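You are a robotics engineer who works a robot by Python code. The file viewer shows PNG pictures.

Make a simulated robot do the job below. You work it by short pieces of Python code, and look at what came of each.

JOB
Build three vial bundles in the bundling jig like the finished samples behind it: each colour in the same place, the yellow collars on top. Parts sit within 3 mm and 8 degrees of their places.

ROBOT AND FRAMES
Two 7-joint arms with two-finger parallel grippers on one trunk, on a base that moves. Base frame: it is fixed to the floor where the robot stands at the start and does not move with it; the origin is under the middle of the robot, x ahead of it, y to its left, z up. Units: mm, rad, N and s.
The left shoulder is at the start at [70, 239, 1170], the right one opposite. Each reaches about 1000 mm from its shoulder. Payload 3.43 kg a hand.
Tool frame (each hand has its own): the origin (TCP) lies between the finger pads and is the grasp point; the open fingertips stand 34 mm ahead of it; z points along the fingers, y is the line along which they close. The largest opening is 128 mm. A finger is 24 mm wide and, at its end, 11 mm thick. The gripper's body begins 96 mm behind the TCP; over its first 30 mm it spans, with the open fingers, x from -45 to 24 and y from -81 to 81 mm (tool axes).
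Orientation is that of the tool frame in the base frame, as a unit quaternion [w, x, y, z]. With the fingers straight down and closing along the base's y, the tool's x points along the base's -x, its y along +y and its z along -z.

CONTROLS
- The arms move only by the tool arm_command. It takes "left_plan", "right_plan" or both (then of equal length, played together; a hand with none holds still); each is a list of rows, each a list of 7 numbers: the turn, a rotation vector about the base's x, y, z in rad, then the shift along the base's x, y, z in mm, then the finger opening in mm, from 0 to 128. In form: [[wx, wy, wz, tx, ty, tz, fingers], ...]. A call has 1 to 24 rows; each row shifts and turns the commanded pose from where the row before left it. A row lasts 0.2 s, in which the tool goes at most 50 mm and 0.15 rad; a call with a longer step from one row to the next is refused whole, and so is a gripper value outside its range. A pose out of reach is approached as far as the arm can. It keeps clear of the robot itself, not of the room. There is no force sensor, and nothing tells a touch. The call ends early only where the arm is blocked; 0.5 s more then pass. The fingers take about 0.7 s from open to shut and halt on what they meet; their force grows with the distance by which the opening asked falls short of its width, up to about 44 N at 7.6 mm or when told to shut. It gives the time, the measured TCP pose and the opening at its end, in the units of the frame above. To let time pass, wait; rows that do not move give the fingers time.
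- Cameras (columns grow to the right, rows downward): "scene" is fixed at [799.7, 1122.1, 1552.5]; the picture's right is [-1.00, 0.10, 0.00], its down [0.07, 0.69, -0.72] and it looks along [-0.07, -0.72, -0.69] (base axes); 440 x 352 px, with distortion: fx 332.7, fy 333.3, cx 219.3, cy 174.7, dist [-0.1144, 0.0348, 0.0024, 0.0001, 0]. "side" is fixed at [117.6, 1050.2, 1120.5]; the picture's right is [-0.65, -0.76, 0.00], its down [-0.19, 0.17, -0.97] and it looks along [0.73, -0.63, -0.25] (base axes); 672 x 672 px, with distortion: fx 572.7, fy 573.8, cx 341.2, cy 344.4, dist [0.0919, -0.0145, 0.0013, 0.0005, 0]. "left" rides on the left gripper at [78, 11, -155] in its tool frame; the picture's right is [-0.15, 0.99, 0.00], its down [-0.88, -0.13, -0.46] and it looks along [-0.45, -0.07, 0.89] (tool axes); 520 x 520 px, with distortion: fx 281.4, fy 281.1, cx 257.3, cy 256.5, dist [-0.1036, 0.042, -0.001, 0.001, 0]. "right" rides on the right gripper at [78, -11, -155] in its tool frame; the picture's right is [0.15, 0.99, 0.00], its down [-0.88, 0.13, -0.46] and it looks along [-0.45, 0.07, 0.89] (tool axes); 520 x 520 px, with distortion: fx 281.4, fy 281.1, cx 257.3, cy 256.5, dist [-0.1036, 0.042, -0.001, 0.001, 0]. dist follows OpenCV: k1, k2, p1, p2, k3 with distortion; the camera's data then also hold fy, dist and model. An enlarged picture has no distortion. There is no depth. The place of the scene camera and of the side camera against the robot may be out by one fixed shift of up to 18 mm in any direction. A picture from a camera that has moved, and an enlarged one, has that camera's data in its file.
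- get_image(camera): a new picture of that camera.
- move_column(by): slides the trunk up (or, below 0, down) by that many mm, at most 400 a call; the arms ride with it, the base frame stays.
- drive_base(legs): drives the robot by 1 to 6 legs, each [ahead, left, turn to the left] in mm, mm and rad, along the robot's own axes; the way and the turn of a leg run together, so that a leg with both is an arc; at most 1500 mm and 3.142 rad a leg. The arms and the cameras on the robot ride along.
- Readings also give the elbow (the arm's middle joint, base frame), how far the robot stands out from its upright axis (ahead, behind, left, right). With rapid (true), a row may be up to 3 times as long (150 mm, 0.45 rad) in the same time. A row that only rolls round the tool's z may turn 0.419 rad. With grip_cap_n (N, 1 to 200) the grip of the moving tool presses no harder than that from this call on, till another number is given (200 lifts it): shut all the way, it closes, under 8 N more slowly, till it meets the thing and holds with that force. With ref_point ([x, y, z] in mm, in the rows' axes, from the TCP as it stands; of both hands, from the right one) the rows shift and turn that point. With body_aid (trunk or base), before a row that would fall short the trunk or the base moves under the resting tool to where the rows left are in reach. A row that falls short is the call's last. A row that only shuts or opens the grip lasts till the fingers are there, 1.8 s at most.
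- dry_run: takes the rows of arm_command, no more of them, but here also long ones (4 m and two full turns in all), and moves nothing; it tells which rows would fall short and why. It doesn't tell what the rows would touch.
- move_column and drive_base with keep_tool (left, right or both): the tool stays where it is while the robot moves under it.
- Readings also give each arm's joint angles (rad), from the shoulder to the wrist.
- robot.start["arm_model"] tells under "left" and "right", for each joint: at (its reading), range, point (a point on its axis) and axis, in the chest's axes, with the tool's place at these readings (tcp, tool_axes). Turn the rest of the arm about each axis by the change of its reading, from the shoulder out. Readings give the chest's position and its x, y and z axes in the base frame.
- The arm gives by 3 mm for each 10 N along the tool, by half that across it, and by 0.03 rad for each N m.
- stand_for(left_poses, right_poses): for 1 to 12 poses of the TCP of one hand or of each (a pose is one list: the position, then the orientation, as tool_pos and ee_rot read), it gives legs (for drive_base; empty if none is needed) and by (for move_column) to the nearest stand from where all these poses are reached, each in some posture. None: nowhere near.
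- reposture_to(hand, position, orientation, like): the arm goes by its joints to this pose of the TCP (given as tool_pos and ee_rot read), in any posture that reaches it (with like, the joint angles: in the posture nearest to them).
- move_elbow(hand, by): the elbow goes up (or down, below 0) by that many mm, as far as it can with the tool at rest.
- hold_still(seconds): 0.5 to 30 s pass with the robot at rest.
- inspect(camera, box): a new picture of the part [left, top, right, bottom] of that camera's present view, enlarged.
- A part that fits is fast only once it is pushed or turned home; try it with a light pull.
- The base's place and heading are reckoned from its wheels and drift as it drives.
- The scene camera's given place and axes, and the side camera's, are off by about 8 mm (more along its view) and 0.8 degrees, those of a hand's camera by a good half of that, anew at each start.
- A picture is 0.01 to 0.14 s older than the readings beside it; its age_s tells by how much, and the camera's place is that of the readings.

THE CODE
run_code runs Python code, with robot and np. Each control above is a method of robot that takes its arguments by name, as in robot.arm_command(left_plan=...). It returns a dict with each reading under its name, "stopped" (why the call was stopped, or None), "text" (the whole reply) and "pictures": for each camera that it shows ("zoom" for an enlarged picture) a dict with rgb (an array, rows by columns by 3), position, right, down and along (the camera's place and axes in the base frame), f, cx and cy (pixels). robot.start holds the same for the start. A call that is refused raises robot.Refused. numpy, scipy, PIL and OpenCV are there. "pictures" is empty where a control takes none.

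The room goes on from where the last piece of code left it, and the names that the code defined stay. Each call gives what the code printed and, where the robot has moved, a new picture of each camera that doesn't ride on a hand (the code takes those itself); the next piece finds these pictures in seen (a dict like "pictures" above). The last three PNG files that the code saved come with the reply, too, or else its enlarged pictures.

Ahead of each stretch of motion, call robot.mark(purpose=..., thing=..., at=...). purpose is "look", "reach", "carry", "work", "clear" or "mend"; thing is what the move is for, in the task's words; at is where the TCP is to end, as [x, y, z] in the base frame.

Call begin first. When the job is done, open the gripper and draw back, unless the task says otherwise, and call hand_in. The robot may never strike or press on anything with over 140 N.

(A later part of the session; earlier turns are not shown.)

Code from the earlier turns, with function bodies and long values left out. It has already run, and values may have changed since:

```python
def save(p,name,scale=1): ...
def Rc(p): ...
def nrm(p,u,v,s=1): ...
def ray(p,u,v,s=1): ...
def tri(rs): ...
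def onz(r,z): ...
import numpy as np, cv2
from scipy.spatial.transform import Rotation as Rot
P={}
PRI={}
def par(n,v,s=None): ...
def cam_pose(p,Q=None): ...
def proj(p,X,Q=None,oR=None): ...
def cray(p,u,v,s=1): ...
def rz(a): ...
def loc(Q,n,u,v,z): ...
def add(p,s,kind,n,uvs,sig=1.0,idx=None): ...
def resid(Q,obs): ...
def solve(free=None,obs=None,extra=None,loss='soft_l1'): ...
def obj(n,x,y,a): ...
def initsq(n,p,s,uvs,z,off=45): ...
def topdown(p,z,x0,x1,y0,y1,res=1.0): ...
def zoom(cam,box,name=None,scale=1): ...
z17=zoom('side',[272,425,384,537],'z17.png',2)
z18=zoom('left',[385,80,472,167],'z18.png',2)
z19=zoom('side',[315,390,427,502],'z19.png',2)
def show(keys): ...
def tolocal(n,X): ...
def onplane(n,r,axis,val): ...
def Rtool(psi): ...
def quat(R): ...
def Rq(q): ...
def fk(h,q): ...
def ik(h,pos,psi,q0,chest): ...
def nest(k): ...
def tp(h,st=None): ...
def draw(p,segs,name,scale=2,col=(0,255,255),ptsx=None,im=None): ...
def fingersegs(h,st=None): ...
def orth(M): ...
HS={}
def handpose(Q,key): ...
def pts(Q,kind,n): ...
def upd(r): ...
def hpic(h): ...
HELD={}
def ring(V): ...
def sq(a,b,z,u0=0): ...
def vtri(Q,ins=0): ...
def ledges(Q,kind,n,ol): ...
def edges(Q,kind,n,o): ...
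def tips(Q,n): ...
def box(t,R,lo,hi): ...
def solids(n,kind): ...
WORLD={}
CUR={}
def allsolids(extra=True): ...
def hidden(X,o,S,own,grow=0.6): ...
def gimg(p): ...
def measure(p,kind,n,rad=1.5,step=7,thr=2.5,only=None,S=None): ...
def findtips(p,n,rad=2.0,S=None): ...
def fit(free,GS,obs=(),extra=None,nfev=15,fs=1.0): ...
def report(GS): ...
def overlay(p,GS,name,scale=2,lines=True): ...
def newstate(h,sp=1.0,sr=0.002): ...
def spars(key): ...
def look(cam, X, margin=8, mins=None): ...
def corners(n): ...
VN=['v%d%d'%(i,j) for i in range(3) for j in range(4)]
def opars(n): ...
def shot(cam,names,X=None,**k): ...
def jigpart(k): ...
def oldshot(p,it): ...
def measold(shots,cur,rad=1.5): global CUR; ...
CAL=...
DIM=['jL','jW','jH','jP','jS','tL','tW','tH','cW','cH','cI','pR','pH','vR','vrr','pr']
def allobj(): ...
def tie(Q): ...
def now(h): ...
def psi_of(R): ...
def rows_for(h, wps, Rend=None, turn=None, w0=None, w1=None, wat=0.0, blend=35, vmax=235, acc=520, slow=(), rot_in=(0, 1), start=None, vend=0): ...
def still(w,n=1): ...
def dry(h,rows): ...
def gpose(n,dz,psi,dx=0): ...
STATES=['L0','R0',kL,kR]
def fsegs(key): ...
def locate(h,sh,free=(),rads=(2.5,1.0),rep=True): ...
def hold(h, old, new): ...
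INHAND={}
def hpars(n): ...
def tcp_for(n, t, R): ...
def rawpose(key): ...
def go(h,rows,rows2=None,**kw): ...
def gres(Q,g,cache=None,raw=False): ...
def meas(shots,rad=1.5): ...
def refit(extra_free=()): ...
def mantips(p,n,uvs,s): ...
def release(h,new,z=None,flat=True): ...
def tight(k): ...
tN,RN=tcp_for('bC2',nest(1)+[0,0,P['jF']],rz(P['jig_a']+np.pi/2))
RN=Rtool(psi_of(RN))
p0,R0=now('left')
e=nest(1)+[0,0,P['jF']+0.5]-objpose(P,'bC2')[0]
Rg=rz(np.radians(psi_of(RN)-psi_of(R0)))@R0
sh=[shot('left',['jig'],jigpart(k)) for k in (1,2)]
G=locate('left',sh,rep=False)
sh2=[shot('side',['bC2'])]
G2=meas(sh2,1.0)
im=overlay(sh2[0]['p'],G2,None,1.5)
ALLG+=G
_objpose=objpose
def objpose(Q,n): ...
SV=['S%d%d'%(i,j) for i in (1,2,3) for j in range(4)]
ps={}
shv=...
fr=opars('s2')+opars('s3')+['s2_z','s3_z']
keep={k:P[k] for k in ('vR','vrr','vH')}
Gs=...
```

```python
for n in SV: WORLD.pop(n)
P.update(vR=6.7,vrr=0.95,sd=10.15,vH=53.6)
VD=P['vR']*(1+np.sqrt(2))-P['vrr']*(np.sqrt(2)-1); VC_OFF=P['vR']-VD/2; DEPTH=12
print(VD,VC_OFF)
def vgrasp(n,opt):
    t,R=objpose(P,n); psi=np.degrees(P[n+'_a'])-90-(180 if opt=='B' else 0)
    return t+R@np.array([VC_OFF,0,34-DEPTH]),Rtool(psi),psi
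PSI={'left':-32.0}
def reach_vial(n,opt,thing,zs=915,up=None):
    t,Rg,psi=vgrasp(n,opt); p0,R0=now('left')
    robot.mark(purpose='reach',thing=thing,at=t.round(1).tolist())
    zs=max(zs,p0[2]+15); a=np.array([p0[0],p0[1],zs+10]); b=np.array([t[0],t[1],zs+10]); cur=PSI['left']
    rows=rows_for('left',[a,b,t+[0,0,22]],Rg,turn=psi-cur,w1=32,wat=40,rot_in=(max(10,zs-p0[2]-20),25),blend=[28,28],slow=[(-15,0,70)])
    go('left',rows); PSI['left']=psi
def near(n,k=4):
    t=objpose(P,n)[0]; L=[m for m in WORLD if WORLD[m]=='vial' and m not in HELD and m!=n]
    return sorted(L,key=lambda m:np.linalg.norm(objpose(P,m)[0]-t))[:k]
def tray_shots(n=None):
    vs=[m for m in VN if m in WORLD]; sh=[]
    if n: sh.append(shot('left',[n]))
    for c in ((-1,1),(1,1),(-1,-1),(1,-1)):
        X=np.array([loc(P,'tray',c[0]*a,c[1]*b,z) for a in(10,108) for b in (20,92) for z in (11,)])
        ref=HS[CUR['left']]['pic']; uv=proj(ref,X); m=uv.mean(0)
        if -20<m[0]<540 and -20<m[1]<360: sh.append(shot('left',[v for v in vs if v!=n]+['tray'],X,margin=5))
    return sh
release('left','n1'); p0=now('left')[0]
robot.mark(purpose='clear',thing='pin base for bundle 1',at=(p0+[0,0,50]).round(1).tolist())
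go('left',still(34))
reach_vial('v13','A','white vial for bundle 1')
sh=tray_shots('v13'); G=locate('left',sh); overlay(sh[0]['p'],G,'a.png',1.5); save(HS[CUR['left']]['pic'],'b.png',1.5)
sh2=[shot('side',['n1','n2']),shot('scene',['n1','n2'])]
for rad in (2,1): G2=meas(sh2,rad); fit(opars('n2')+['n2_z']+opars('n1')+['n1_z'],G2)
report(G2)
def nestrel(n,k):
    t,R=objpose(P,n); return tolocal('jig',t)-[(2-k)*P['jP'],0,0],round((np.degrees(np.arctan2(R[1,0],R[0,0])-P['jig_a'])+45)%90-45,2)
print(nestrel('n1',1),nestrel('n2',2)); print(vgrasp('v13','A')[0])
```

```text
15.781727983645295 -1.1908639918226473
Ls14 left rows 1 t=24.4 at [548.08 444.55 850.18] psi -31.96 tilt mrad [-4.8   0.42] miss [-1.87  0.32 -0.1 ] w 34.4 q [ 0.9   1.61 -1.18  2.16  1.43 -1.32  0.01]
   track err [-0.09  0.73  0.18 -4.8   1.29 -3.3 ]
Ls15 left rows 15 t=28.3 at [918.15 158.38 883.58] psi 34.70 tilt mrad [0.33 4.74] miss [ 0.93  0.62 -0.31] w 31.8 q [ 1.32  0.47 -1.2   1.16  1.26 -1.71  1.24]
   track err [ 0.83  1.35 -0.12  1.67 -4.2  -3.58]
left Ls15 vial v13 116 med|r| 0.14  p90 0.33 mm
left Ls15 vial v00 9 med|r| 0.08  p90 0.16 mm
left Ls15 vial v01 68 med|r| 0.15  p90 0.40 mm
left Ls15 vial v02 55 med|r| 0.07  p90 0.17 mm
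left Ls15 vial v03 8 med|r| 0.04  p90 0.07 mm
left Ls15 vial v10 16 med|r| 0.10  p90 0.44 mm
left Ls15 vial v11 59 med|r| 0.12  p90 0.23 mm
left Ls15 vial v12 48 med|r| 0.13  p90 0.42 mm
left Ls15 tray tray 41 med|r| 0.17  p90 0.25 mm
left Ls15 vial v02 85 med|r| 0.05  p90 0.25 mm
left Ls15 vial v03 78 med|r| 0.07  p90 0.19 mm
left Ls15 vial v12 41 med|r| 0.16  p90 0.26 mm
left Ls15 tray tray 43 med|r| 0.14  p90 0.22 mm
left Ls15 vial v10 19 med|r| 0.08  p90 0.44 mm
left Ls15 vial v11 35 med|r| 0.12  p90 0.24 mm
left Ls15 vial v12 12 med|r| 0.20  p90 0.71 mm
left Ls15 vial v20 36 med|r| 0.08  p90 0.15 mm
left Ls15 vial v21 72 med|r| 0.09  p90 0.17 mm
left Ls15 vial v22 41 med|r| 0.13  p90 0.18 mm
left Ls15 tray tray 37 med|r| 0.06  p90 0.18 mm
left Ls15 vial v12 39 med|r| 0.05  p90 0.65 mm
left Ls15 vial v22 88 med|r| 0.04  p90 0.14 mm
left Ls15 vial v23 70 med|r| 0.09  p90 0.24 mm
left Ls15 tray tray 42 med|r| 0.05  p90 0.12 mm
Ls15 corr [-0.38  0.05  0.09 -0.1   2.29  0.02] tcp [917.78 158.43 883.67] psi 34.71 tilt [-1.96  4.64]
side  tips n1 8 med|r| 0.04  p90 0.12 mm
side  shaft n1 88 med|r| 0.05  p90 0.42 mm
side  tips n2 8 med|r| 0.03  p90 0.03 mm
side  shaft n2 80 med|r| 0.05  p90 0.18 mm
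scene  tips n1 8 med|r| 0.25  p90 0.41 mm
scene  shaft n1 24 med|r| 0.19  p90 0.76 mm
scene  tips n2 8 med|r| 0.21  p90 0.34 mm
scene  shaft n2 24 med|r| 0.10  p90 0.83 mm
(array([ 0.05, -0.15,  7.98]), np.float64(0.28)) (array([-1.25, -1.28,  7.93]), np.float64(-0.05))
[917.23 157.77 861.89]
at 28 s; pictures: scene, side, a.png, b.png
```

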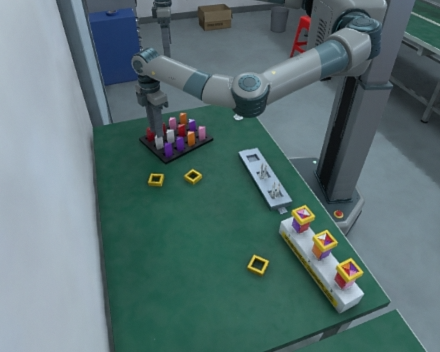

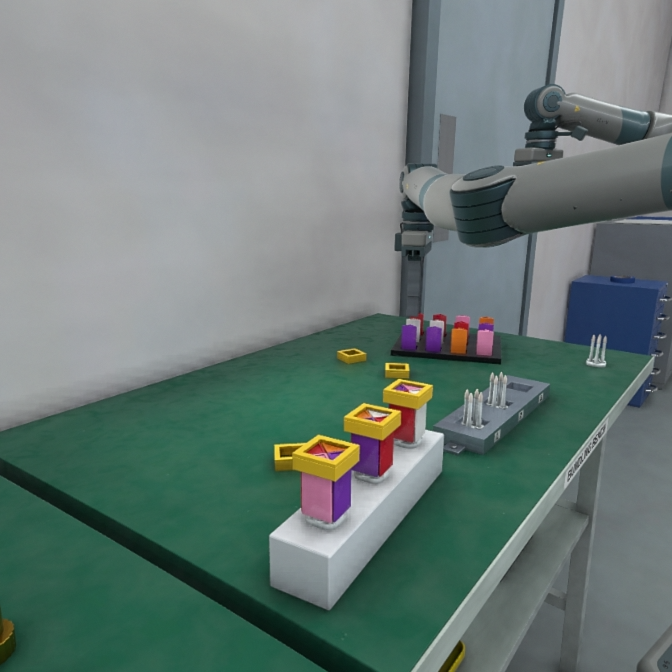

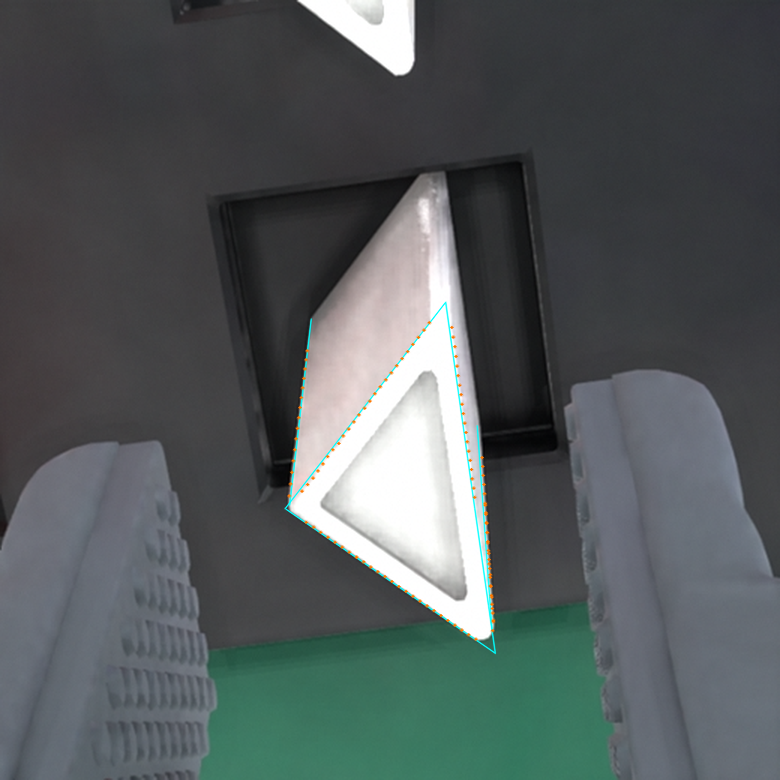

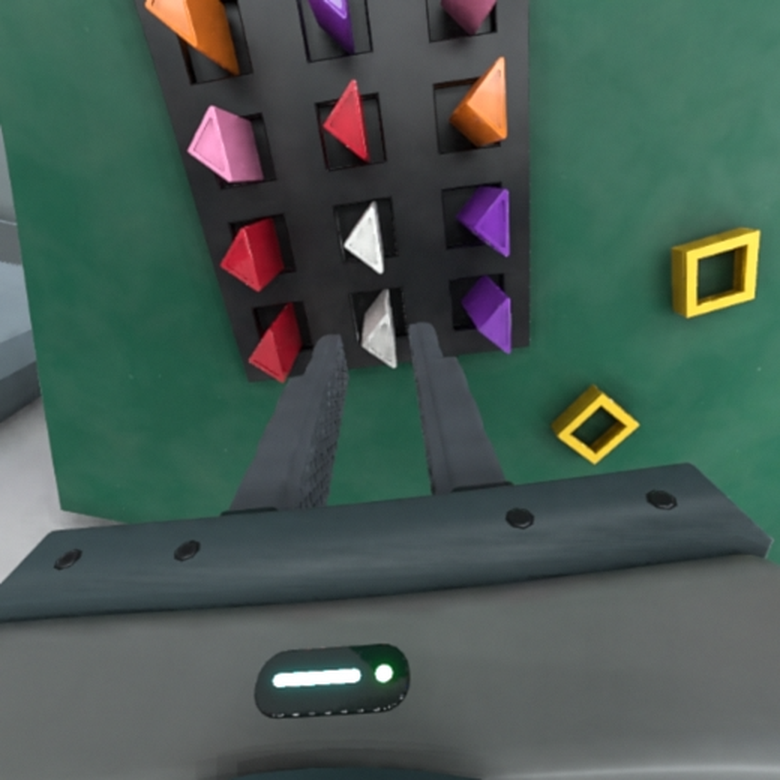

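```python
ALLG+=G2
sh+=[shot('left',['cA']),shot('left',['cB'])]
G=locate('left',sh,rep=False); ALLG+=G; STATES.append(CUR['left'])
for k in STATES: tight(k)
sd=refit(); show(CAL+DIM+opars('jig'))
VD=P['vR']*(1+np.sqrt(2))-P['vrr']*(np.sqrt(2)-1); VC_OFF=P['vR']-VD/2
def grip_vial(n,opt):
    t,Rg,psi=vgrasp(n,opt); p0,R0=now('left')
    Rg=rz(np.radians(psi-psi_of(R0)))@R0
    go('left',rows_for('left',[[t[0],t[1],p0[2]-7],t],Rg,w1=26,vmax=60,blend=5,rot_in=(0,12))+still(0),grip_cap_n=20)
grip_vial('v13','A')
sh=tray_shots()+[shot('left',['cA']),shot('left',['cB'])]
for s in sh: s['it']=[i for i in s['it'] if i[1]!='v13']
G=locate('left',sh,rep=False); ALLG+=G; STATES.append(CUR['left'])
hold('left','v13','h1')
sh2=[shot('left',['h1']),shot('side',['h1']),shot('scene',['h1'])]
G2=meas(sh2,1.5); report(G2); overlay(sh2[0]['p'],G2,'a.png',1.5); im=overlay(sh2[1]['p'],G2,None,1.5); draw(sh2[1]['p'],fsegs(CUR['left']),'b.png',1.5,im=im)
```

```text
Ls15 corr [-0.41  0.1   0.03 -1.36  1.1  -0.42] tcp [917.75 158.49 883.61] psi 34.68 tilt [-0.76  3.39]
refit 4s 191 247
   R0 [ 0.37 -0.06 -0.46 -0.44 -0.45 -0.05]
   Ls1 [ 0.18 -0.03  0.04  0.39 -0.89  0.61]
   Rs2 [-0.45 -0.06  0.03  0.44  0.48  0.1 ]
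   Ls3 [-0.08  0.25 -0.33  0.79  0.1   0.57]
   Ls4 [ 0.41 -0.17  0.06 -0.1   0.12  0.85]
   Ls5 [-0.13 -0.19  0.14  0.16  0.82 -0.49]
   Ls6 [-1.31  0.26  0.73 -0.26  0.04 -1.41]
   Ls7 [ 0.62  0.37 -0.07  0.53  0.01  0.45]
   Ls8 [ 0.51  0.44 -0.05  0.02 -0.12  0.47]
   Ls10 [-0.04 -0.01  0.95 -0.67  0.26 -0.12]
   Ls11 [ 0.4  -0.44 -0.27  0.05  0.54  0.32]
   Ls12 [-0.86 -0.29  0.02 -0.2  -0.17  0.44]
   Ls13 [ 0.56 -0.13 -0.35  0.06 -0.33 -0.17]
   Ls15 [ 0.32 -0.08 -0.19 -0.23  0.54 -0.65]
{'scene_r0': 0.22, 'scene_r1': 0.09, 'scene_r2': 0.16, 'scene_t0': 10.84, 'scene_t1': 6.85, 'scene_t2': -6.87, 'side_r0': -0.84, 'side_r1': 0.45, 'side_r2': -0.39, 'side_t0': -7.69, 'side_t1': 7.2, 'side_t2': -10.15, 'left_r0': 0.39, 'left_r1': 0.41, 'left_r2': -0.32, 'left_t0': 2.83, 'left_t1': 1.87, 'left_t2': -3.12, 'right_r0': 0.07, 'right_r1': 0.07, 'right_r2': -0.27, 'right_t0': -0.71, 'right_t1': -1.17, 'right_t2': 7.28, 'scene_f': 0.0012, 'side_f': -0.0012, 'left_f': 0.0009, 'right_f': 0.0032, 'left_T0': -0.06, 'left_T1': -0.33, 'left_T2': -1.23, 'left_W0': 0.0, 'left_W1': 0.0, 'left_W2': -0.0, 'right_T0': 1.53, 'right_T1': -0.61, 'right_T2': -0.45, 'right_W0': -0.0, 'right_W1': 0.0, 'right_W2': 0.0, 'fo': 1.14, 'fw': 23.82, 'zt': 782.09, 'e0_x': -0.92, 'e0_y': -0.24, 'e0_a': 0.01, 'jL': 269.29, 'jW': 71.57, 'jH': 21.66, 'jP': 89.94, 'jS': 39.11, 'tL': 215.37, 'tW': 183.32, 'tH': 11.24, 'cW': 42.02, 'cH': 14.59, 'cI': 29.56, 'pR': 9.79, 'pH': 57.49, 'vR': 6.78, 'vrr': 1.07, 'pr': 2.48, 'jig_x': 569.01, 'jig_y': 357.87, 'jig_a': 102.96}
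Ls16 left rows 4 t=30.9 at [917.21 158.18 861.28] psi 35.12 tilt mrad [-5.6   9.41] miss [ 0.07 -0.24 -0.24] w 15.7 q [ 1.29  0.46 -1.21  1.14  1.24 -1.68  1.23]
   track err [ 0.45  1.7  -0.71  6.36  1.7   1.88]
Ls16 corr [ 0.81 -0.25  0.04  0.1   0.31 -1.41] tcp [918.02 157.93 861.32] psi 35.04 tilt [-5.9   9.52]
{'h1_x': -0.45, 'h1_y': 1.84, 'h1_z': -21.81, 'h1_a': 89.73, 'h1_p': 0.0, 'h1_q': 0.01}
left Ls16 vial h1 65 med|r| 0.27  p90 0.61 mm
side  vial h1 20 med|r| 0.25  p90 0.37 mm
scene  vial h1 13 med|r| 0.13  p90 0.28 mm
at 31 s; pictures: scene, side, a.png, b.png
```

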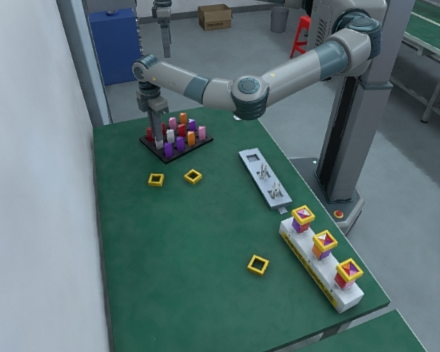

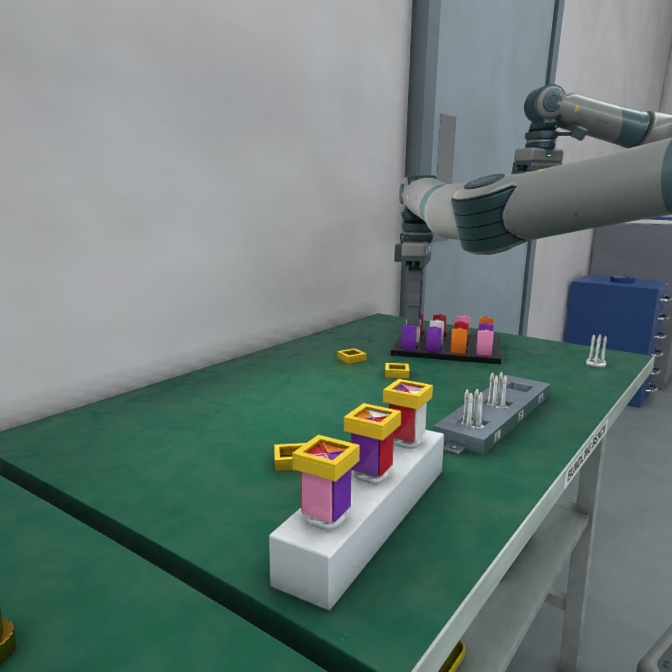

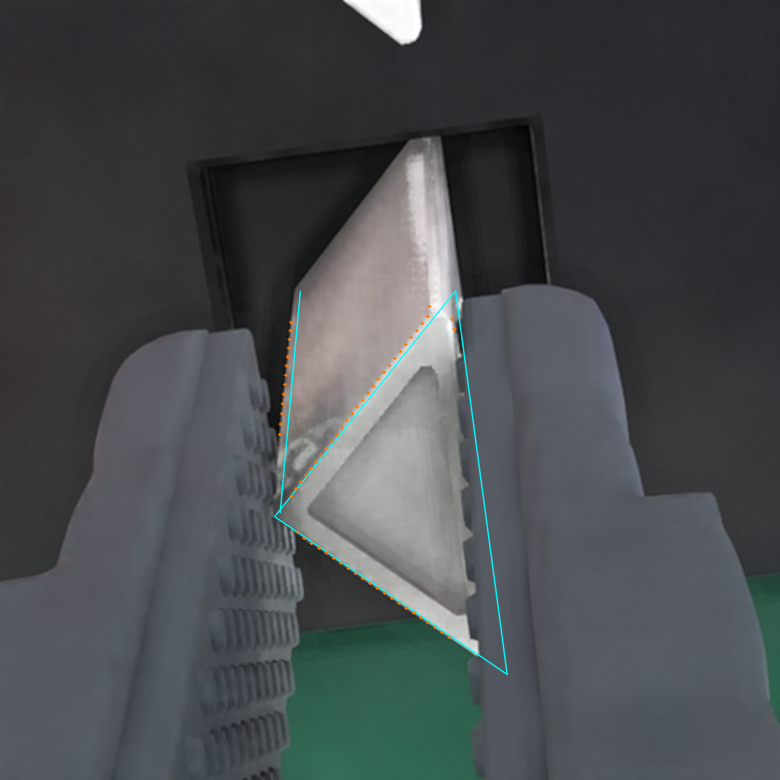

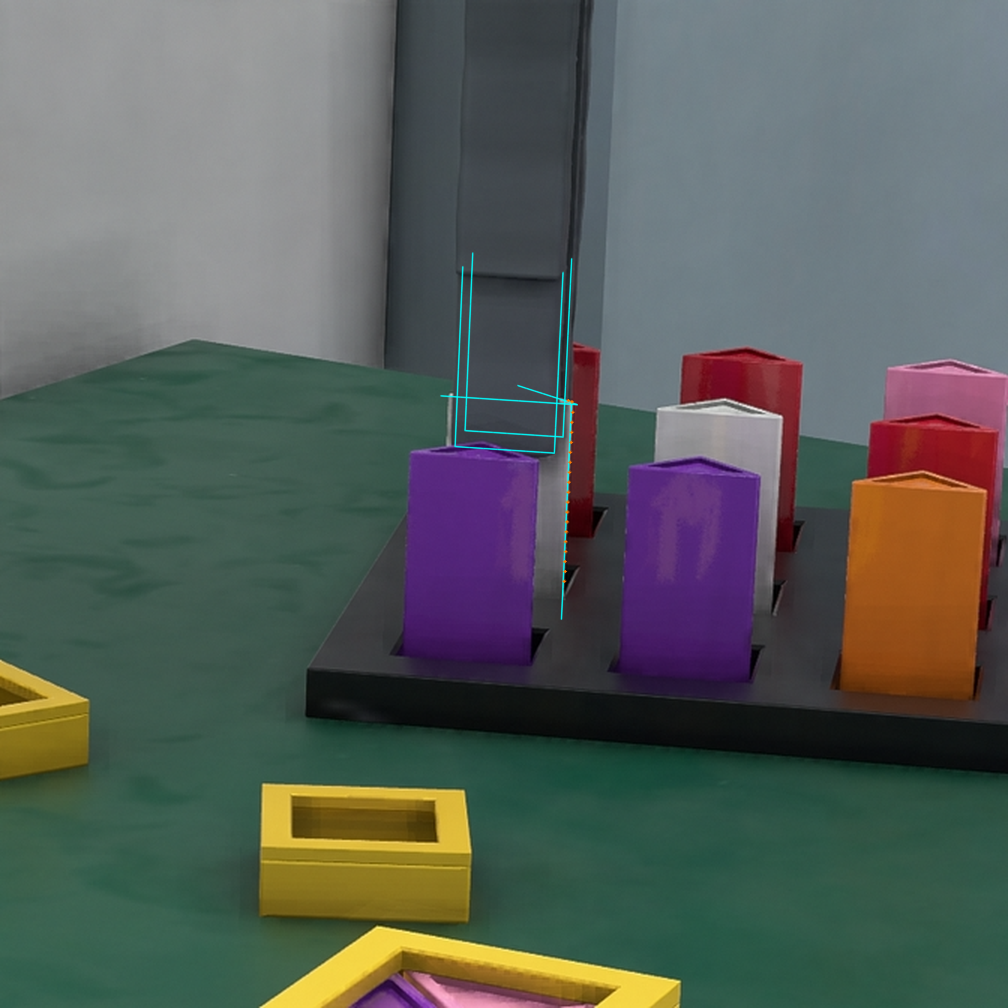

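```python
SLOT={'left':0,'front':90,'right':180,'back':-90}
def slotpose(b,slot,dr=0):
    # seat of a vial on base b: origin at the vial's top
    t,R=objpose(P,b); a0=P['jig_a']+np.radians(SLOT[slot]); ab=np.arctan2(R[1,0],R[0,0])
    a=a0+((ab-a0+np.pi/4)%(np.pi/2)-np.pi/4); d=np.array([np.cos(a),np.sin(a),0])
    return t+d*(P['sd']+dr)+[0,0,8.9+P['vH']],rz(a)
def heldprior(n):
    s=1 if np.sin(P[n+'_a'])>0 else -1
    par(n+'_y',-s*VC_OFF+0.15,0.3); par(n+'_a',s*np.pi/2,0.01); par(n+'_q',0,0.006); PRI[n+'_p']=(P[n+'_p'],0.02)
def fit_held(n,sh2,extra=()):
    for rad in (1.2,0.7): G2=meas(sh2,rad); fit(hpars(n)+list(extra),G2)
    print(n,np.array([P[a] for a in hpars(n)])*[1,1,1,57.3,1e3,1e3]); return G2
heldprior('h1'); G2=fit_held('h1',sh2[:2])
LIFT=P['pH']-8.9   # vial bottom at pin-tip height above its seat
def carry_vial(n,b,slot,thing,clear=5,dr=0,zs=945):
    t,R=slotpose(b,slot,dr); tN,RN=tcp_for(n,t,R); psi=psi_of(RN); cur=PSI['left']
    psi+=360*round((-40-psi)/360); RN=Rtool(psi)
    tN=t-(RN@np.diag([-1.,1,-1]))@np.array([P[n+'_x'],P[n+'_y'],P[n+'_z']])
    p0=now('left')[0]; H=tN+[0,0,LIFT+clear]
    robot.mark(purpose='carry',thing=thing,at=(tN+[0,0,DEPTH+1.5]).round(1).tolist())
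    zs=max(zs,H[2]+15)
    go('left',rows_for('left',[[p0[0],p0[1],zs],[H[0],H[1],zs],H],RN,turn=psi-cur,rot_in=(62,14),blend=[22,14],slow=[(0,12,70),(-10,0,50)])); PSI['left']=psi
def vbottom(n):
    t,R=objpose(P,n); return t+R@np.array([0,0,-P['vH']])
def voff(n,b,slot):
    t,R=slotpose(b,slot); tv,Rv=objpose(P,n); bot=R.T@(vbottom(n)-(t-[0,0,P['vH']])); top=R.T@(tv-t); Rr=R.T@Rv
    print('%s vs %s %s: bottom (radial,tang,up)'%(n,b,slot),bot,'top',top,'yaw %.2f'%np.degrees(np.arctan2(Rr[1,0],Rr[0,0]))); return bot,top
def jig_shots():
    ref=HS[CUR['left']]['pic']; sh=[]
    for k in (1,2,3):
        m=proj(ref,jigpart(k)).mean(0)
        if 0<m[0]<520 and 0<m[1]<370: sh.append(shot('left',['jig'],jigpart(k),margin=4))
    return sh
carry_vial('h1','n1','back','white vial for bundle 1')
sh=jig_shots()+[shot('left',['n2'])]; G=locate('left',sh)
sh2=[shot('left',['h1','n1']),shot('side',['h1','n1']),shot('scene',['h1','n1'])]
G2=meas(sh2,1.0); report(G2); voff('h1','n1','back')
overlay(sh2[0]['p'],G2,'a.png',2); overlay(sh2[1]['p'],G2,'b.png',1.5)
```

```text
h1 [ -0.56   1.5  -21.74  90.18   4.38  16.58]
Ls17 left rows 18 t=35.1 at [556.01 449.07 929.75] psi -76.81 tilt mrad [-10.22  -4.82] miss [-1.52  2.06  1.88] w 15.7 q [ 1.09  1.62 -1.13  2.15  1.57 -1.53 -0.8 ]
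   track err [-0.27  3.52  1.2  -5.35  3.48  2.72]
left Ls17 jig jig 89 med|r| 0.03  p90 0.09 mm
left Ls17 pock jig 80 med|r| 0.03  p90 0.07 mm
left Ls17 jig jig 1 med|r| 0.09  p90 0.09 mm
left Ls17 pock jig 26 med|r| 0.01  p90 0.04 mm
left Ls17 pock jig 5 med|r| 0.03  p90 0.04 mm
left Ls17 tips n2 6 med|r| 0.05  p90 0.07 mm
left Ls17 shaft n2 39 med|r| 0.05  p90 0.14 mm
Ls17 corr [ 1.11 -0.35 -1.01 -0.74 -0.68 -0.71] tcp [557.12 448.72 928.75] psi -76.85 tilt [-9.54 -5.55]
left Ls17 vial h1 98 med|r| 0.15  p90 0.32 mm
left Ls17 tips n1 4 med|r| 0.08  p90 0.14 mm
left Ls17 shaft n1 20 med|r| 0.05  p90 0.14 mm
side  vial h1 88 med|r| 0.16  p90 0.39 mm
side  tips n1 8 med|r| 0.16  p90 0.56 mm
side  shaft n1 88 med|r| 0.06  p90 0.47 mm
scene  vial h1 33 med|r| 0.16  p90 0.51 mm
scene  tips n1 2 med|r| 0.24  p90 0.29 mm
scene  shaft n1 22 med|r| 0.19  p90 0.79 mm
h1 vs n1 back: bottom (radial,tang,up) [-1.69  1.75 54.46] top [-0.24  1.69 54.44] yaw 0.09
at 35 s; pictures: scene, side, a.png, b.png
```

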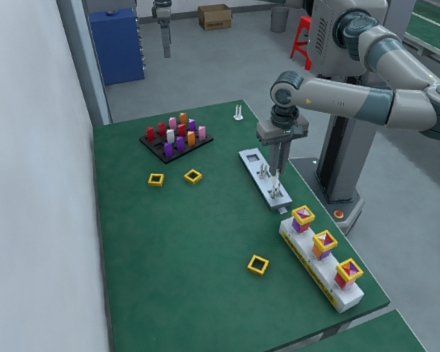

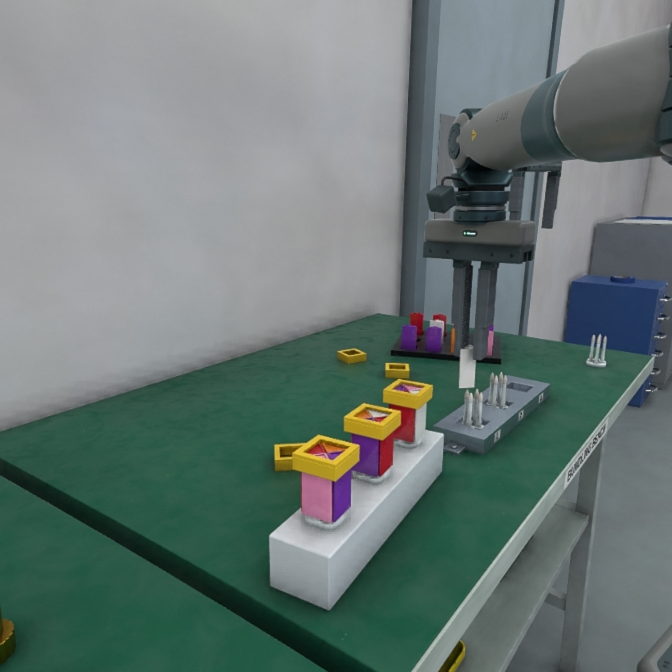

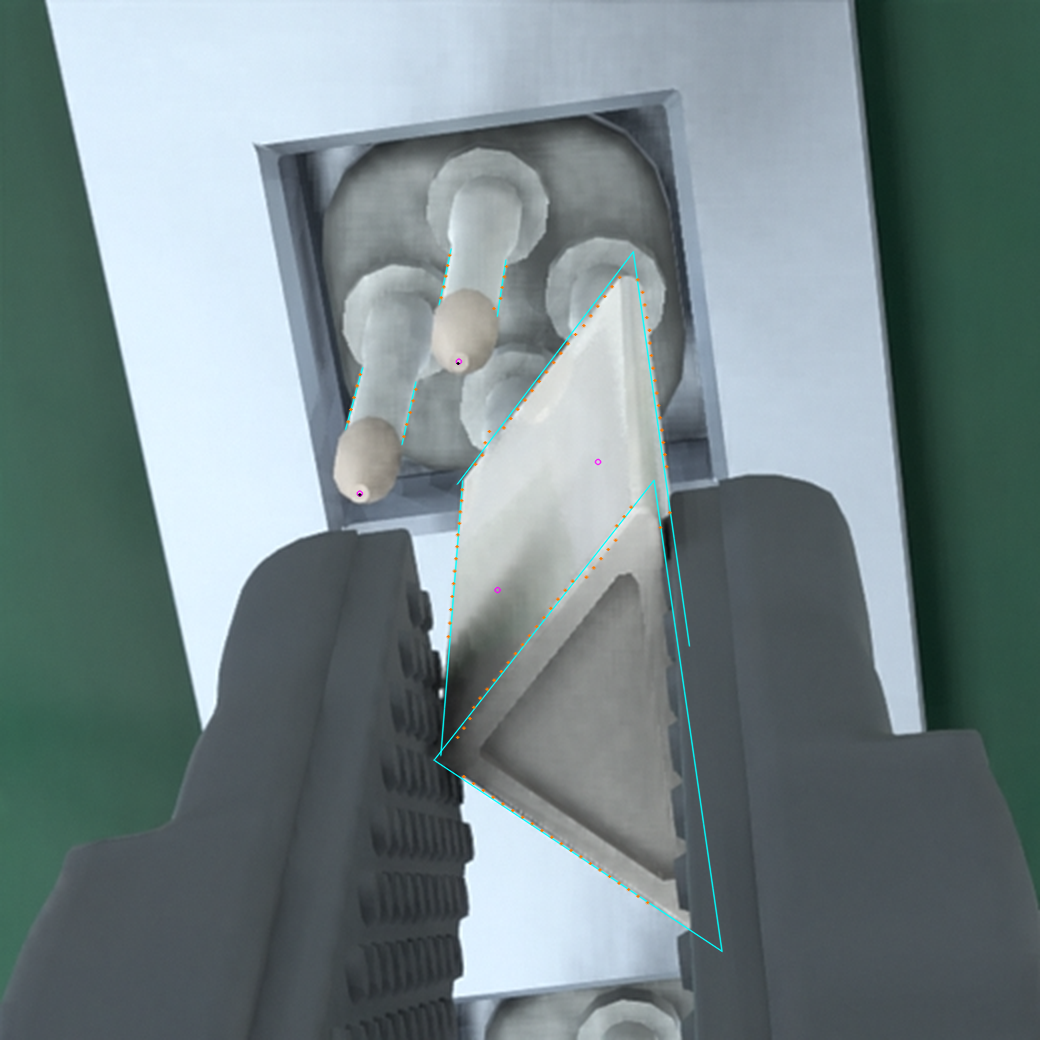

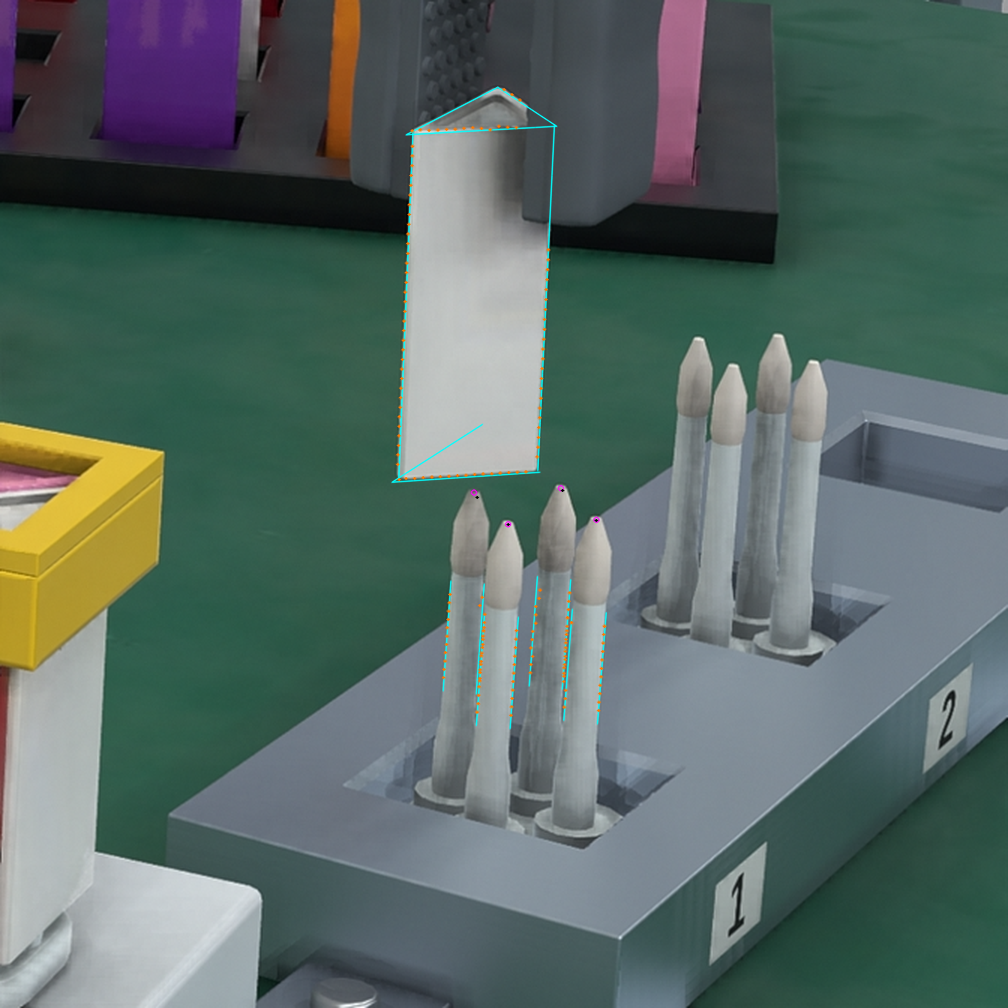

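```python
def joint_fit(n,b,shs,free=(),rads=(1.0,0.6),rep=True):
    k=CUR['left']; tight(k)
    for rad in rads: G=meas(shs,rad); sd=fit(spars(k)+(hpars(n) if n else [])+list(free),G)
    if rep: report([g for g in G if g['n'] in (n,b)])
    t,R=now('left'); print(k,'corr',np.array([P[a] for a in spars(k)])*[1,1,1,1e3,1e3,1e3],'tcp',t,'tilt',R[:2,2]*1e3)
    if n: print(n,np.array([P[a] for a in hpars(n)])*[1,1,1,57.3,1e3,1e3],'sd',np.array([sd[a] for a in hpars(n)])*[1,1,1,57.3,1e3,1e3])
    return G
PRI['h1_q']=(0.005,0.012)
G=joint_fit('h1','n1',sh+sh2,opars('n1')+['n1_z']); print(nestrel('n1',1)); voff('h1','n1','back')
def aim(n,b,slot,up,dr=0,dt=0,tilt=True):
    # TCP pose that puts the held vial upright with its bottom `up` above the seat
    t,R=slotpose(b,slot,dr); t=t+R@np.array([0,dt,up]); tN,RN=tcp_for(n,t,R)
    if not tilt:
        R0=now('left')[1]; RN=rz(np.radians(psi_of(RN)-psi_of(R0)))@R0
        Rh=RN@np.diag([-1.,1,-1]); Rr=rz(P[n+'_a'])@Rot.from_rotvec([P[n+'_p'],P[n+'_q'],0]).as_matrix()
        tN=t-[0,0,P['vH']]-Rh@(np.array([P[n+'_x'],P[n+'_y'],P[n+'_z']])+Rr@np.array([0,0,-P['vH']]))
    return tN,RN
tN,RN=aim('h1','n1','back',LIFT+1.0); print(tN-now('left')[0],RN[:2,2]*1e3)
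go('left',rows_for('left',[tN],RN,vmax=14)+still(0))
sh=jig_shots()+[shot('left',['n2'])]; sh2=[shot('left',['h1','n1']),shot('side',['h1','n1']),shot('scene',['h1','n1'])]
locate('left',sh,rep=False); G=joint_fit('h1','n1',sh+sh2); voff('h1','n1','back'); overlay(sh2[1]['p'],G,'b.png',1.5)
```

```text
left Ls17 vial h1 100 med|r| 0.04  p90 0.13 mm
left Ls17 tips n1 4 med|r| 0.13  p90 0.19 mm
left Ls17 shaft n1 20 med|r| 0.05  p90 0.09 mm
side  vial h1 87 med|r| 0.05  p90 0.18 mm
side  tips n1 8 med|r| 0.13  p90 0.54 mm
side  shaft n1 88 med|r| 0.05  p90 0.36 mm
scene  vial h1 32 med|r| 0.07  p90 0.32 mm
scene  tips n1 2 med|r| 0.28  p90 0.34 mm
scene  shaft n1 22 med|r| 0.13  p90 0.74 mm
Ls17 corr [ 1.18 -0.47 -0.83  0.45 -0.26 -0.88] tcp [557.18 448.6  928.92] tilt [-9.97 -4.36]
h1 [ -0.73   1.43 -21.6   89.91  -0.35  11.85] sd [0.07 0.04 0.15 0.16 1.75 1.02]
(array([-0.05, -0.16,  7.88]), np.float64(0.16))
h1 vs n1 back: bottom (radial,tang,up) [-1.5   1.73 54.85] top [-0.29  1.85 54.83] yaw -0.08
[ 0.25 -1.9  -5.28] [11.46  3.03]
Ls18 left rows 4 t=36.6 at [557.42 445.02 923.68] psi -76.88 tilt mrad [13.23  2.05] miss [-0.01 -1.69  0.04] w 15.7 q [ 1.08  1.63 -1.14  2.18  1.55 -1.49 -0.79]
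   track err [ 0.9   1.36  0.4  -5.9   1.44  0.05]
Ls18 corr [ 0.04  0.59 -0.9  -1.98  0.08  1.23] tcp [557.46 445.61 922.78] psi -76.80 tilt [13.15  0.08]
left Ls18 vial h1 97 med|r| 0.04  p90 0.11 mm
left Ls18 tips n1 4 med|r| 0.05  p90 0.18 mm
left Ls18 shaft n1 22 med|r| 0.06  p90 0.11 mm
side  vial h1 86 med|r| 0.05  p90 0.17 mm
side  tips n1 6 med|r| 0.18  p90 0.35 mm
side  shaft n1 88 med|r| 0.04  p90 0.39 mm
scene  vial h1 34 med|r| 0.07  p90 0.25 mm
scene  tips n1 2 med|r| 0.30  p90 0.37 mm
scene  shaft n1 23 med|r| 0.19  p90 0.66 mm
Ls18 corr [ 0.05  0.52 -0.78 -1.09  0.03  1.03] tcp [557.47 445.53 922.9 ] tilt [13.2   0.97]
h1 [ -0.65   1.39 -21.88  89.83   0.07  11.72] sd [0.07 0.04 0.15 0.16 1.74 1.07]
h1 vs n1 back: bottom (radial,tang,up) [-0.17 -1.38 48.57] top [-0.24 -1.28 48.57] yaw -0.11
at 37 s; pictures: scene, side, b.png
```

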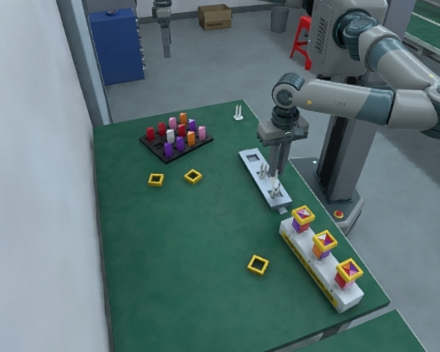

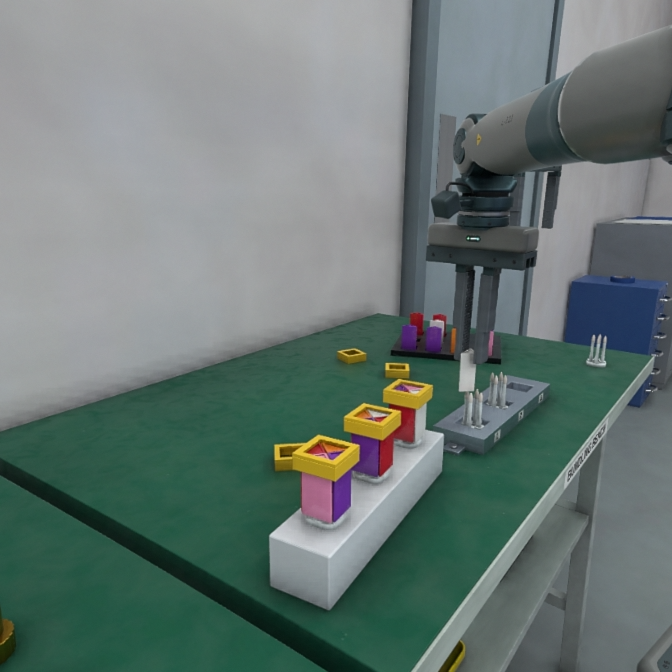

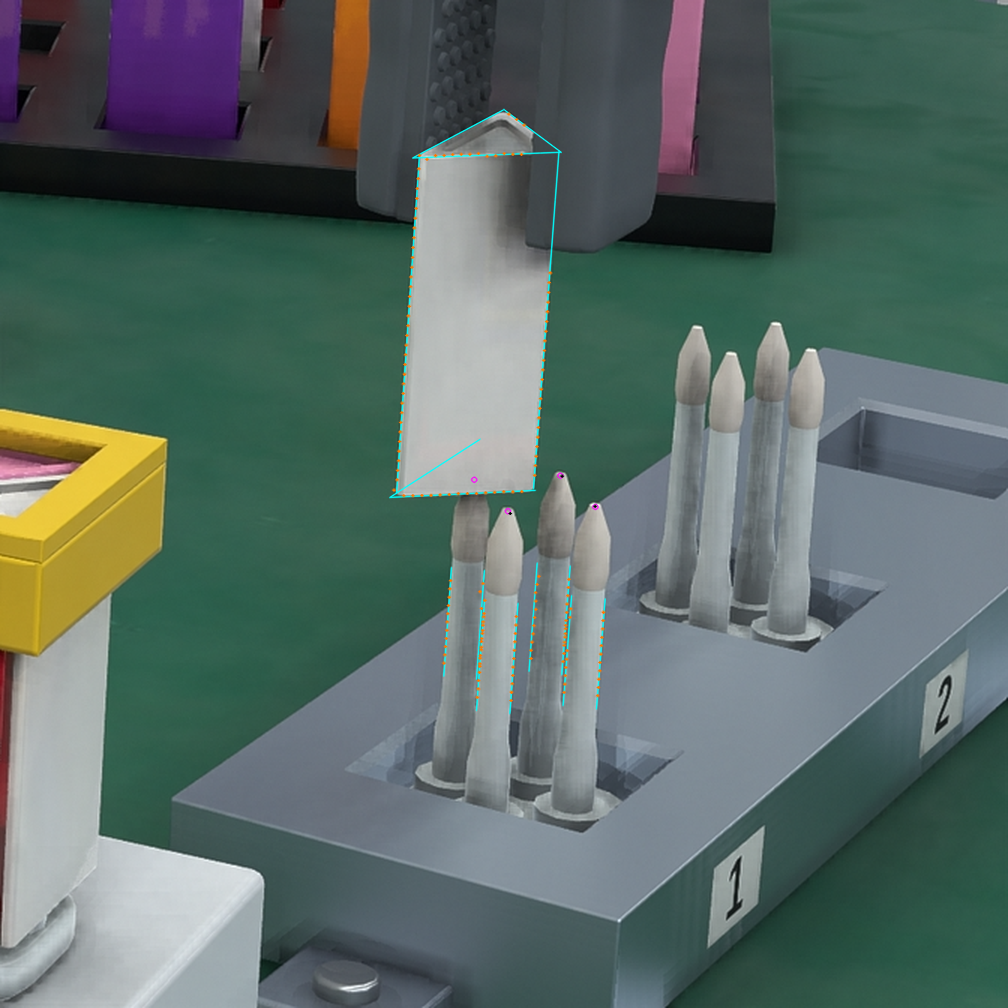

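```python
ALLG+=[g for g in G if g['n'] in('jig','h1','n1','n2')]; STATES.append(CUR['left'])
tN,RN=aim('h1','n1','back',9.5,dt=-0.3,tilt=False); p0=now('left')[0]; print(tN-p0)
go('left',rows_for('left',[[tN[0],tN[1],p0[2]-4],tN],RN,vmax=45,blend=3,slow=[(0,10,18)])+still(0))
def rename(old,new):
    for s in ('_x','_y','_z','_a','_p','_q'):
        if old+s in P: P[new+s]=P[old+s]; PRI[new+s]=(P[old+s],PRI[old+s][1])
    WORLD[new]=WORLD.pop(old)
    if old in HELD:
        HELD[new]=HELD[old]
        for h in INHAND:
            if INHAND[h]==old: INHAND[h]=new
rename('n1','n1a'); rename('h1','h1a')
sh=jig_shots()+[shot('left',['n2'])]; sh2=[shot('left',['h1a','n1a']),shot('side',['h1a','n1a']),shot('scene',['h1a','n1a'])]
locate('left',sh,rep=False); G=joint_fit('h1a','n1a',sh+sh2,opars('n1a')+['n1a_z'],rads=(1.5,0.7)); voff('h1a','n1a','back'); print(nestrel('n1a',1)); overlay(sh2[1]['p'],G,'b.png',1.5); overlay(sh2[0]['p'],G,'a.png',1.5)
```

```text
[ -0.08   1.09 -39.07]
Ls19 left rows 8 t=38.4 at [556.01 447.35 883.87] psi -76.82 tilt mrad [13.96  0.94] miss [-1.38  0.73  0.04] w 15.7 q [ 1.02  1.62 -1.2   2.17  1.48 -1.4  -0.78]
   track err [-0.43  2.61 -0.33 -7.02  0.7  -0.98]
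Ls19 corr [ 0.78 -1.22 -0.02 -0.8   0.16  0.34] tcp [556.78 446.13 883.85] psi -76.80 tilt [13.79  0.15]
left Ls19 vial h1a 102 med|r| 0.03  p90 0.19 mm
left Ls19 shaft n1a 13 med|r| 0.03  p90 0.06 mm
side  vial h1a 78 med|r| 0.09  p90 0.27 mm
side  tips n1a 2 med|r| 0.05  p90 0.07 mm
side  shaft n1a 66 med|r| 0.06  p90 0.34 mm
scene  vial h1a 32 med|r| 0.15  p90 0.27 mm
scene  tips n1a 2 med|r| 0.53  p90 0.69 mm
scene  shaft n1a 12 med|r| 0.14  p90 0.78 mm
Ls19 corr [ 0.75 -1.25  0.09 -0.03 -0.13  0.44] tcp [556.75 446.1  883.96] tilt [14.09  0.92]
h1a [ -0.69   1.46 -21.63  89.99   1.17  11.37] sd [0.08 0.04 0.17 0.17 1.77 1.05]
h1a vs n1a back: bottom (radial,tang,up) [-0.52 -0.63 10.46] top [-0.66 -0.57 10.46] yaw 0.57
(array([ 0.07, -0.1 ,  7.31]), np.float64(-0.34))
at 38 s; pictures: scene, side, b.png, a.png
```

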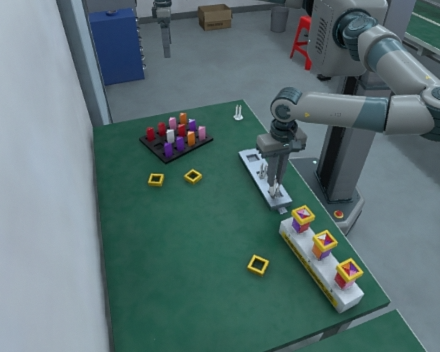

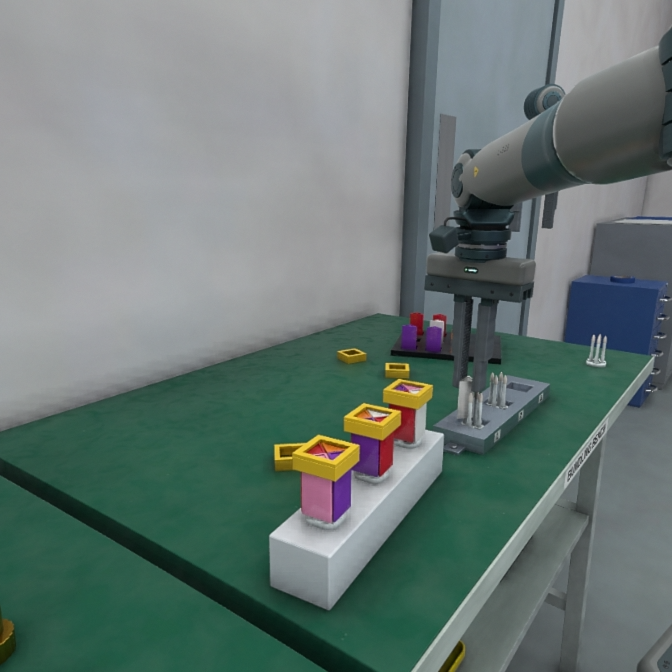

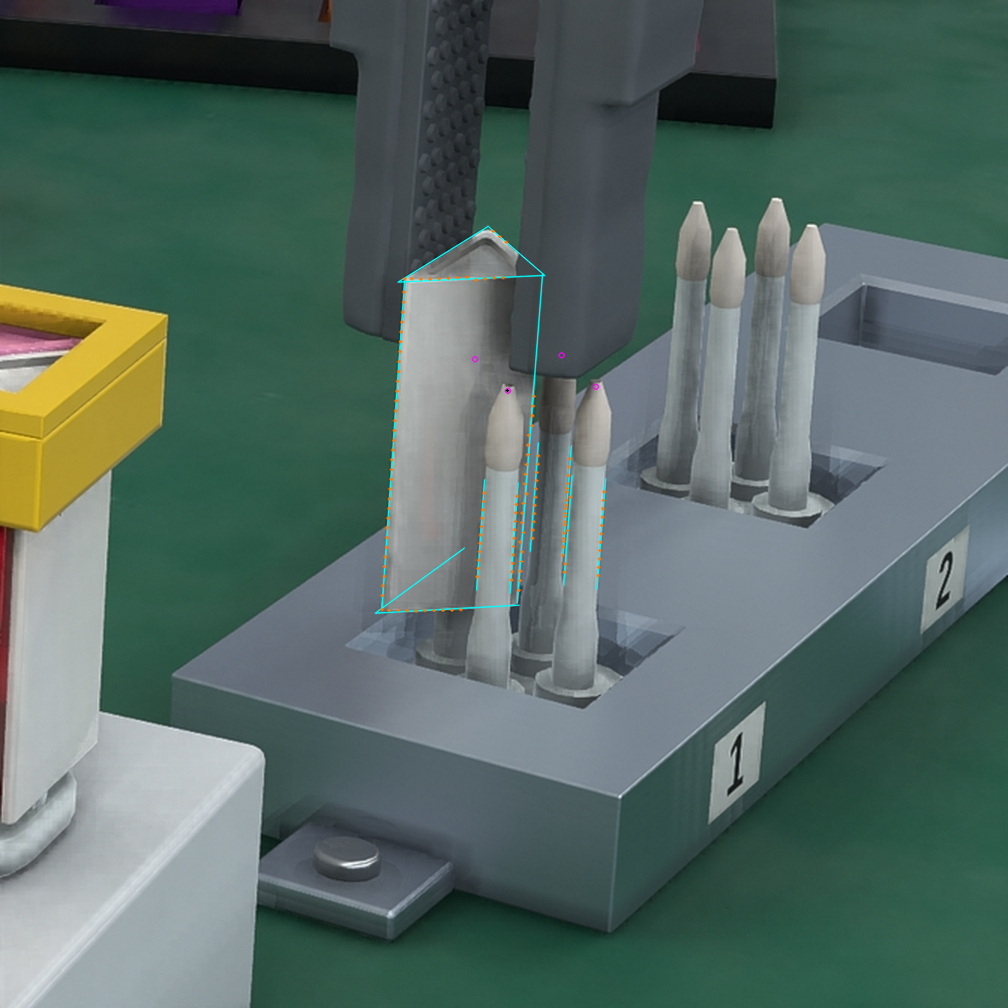

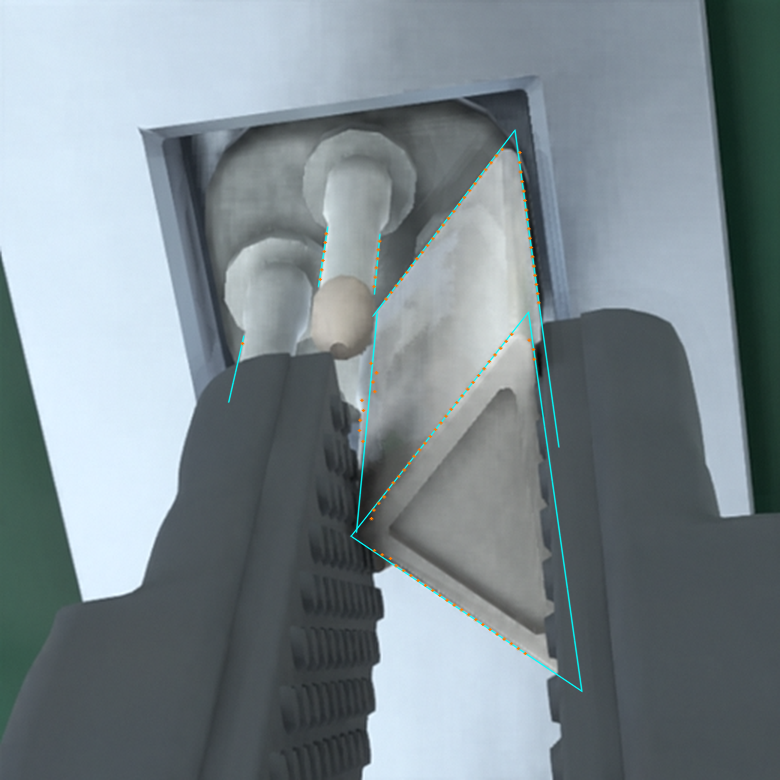

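```python
P['n1a_z']=7.9; PRI['n1a_z']=(7.9,0.1)
def release_vial(new,b,slot):
    old=INHAND.pop('left'); t,R=objpose(P,old); WORLD[new]=WORLD.pop(old); ts,Rs=slotpose(b,slot)
    obj(new,ts[0],ts[1],np.degrees(np.arctan2(Rs[1,0],Rs[0,0]))); par(new+'_z',ts[2]-P['zt'],2); par(new+'_p',0,0.02); par(new+'_q',0,0.02)
    PRI[new+'_x']=(ts[0],1.5);PRI[new+'_y']=(ts[1],1.5);PRI[new+'_a']=(P[new+'_a'],0.08)
release_vial('w1b','n1a','back')
robot.mark(purpose='clear',thing='white vial of bundle 1',at=now('left')[0].round(1).tolist())
go('left',still(26))
sh=jig_shots()+[shot('left',['n2'])]; sh2=[shot('left',['w1b','n1a']),shot('side',['w1b','n1a']),shot('scene',['w1b','n1a'])]
locate('left',sh,rep=False); G=meas(sh2,1.5); overlay(sh2[1]['p'],G,'b.png',1.5); overlay(sh2[0]['p'],G,'a.png',1.5)
```

```text
Ls20 left rows 1 t=39.0 at [555.62 446.72 884.11] psi -76.88 tilt mrad [11.92  6.59] miss [-1.14  0.61  0.15] w 25.4 q [ 1.02  1.62 -1.2   2.17  1.47 -1.4  -0.78]
   track err [-0.82  1.97 -0.09 -1.37  2.75 -1.94]
Ls20 corr [ 0.92 -0.72 -0.63 -0.75 -0.49  1.42] tcp [556.54 446.   883.48] psi -76.80 tilt [12.41  5.85]
at 39 s; pictures: scene, side, b.png, a.png
```

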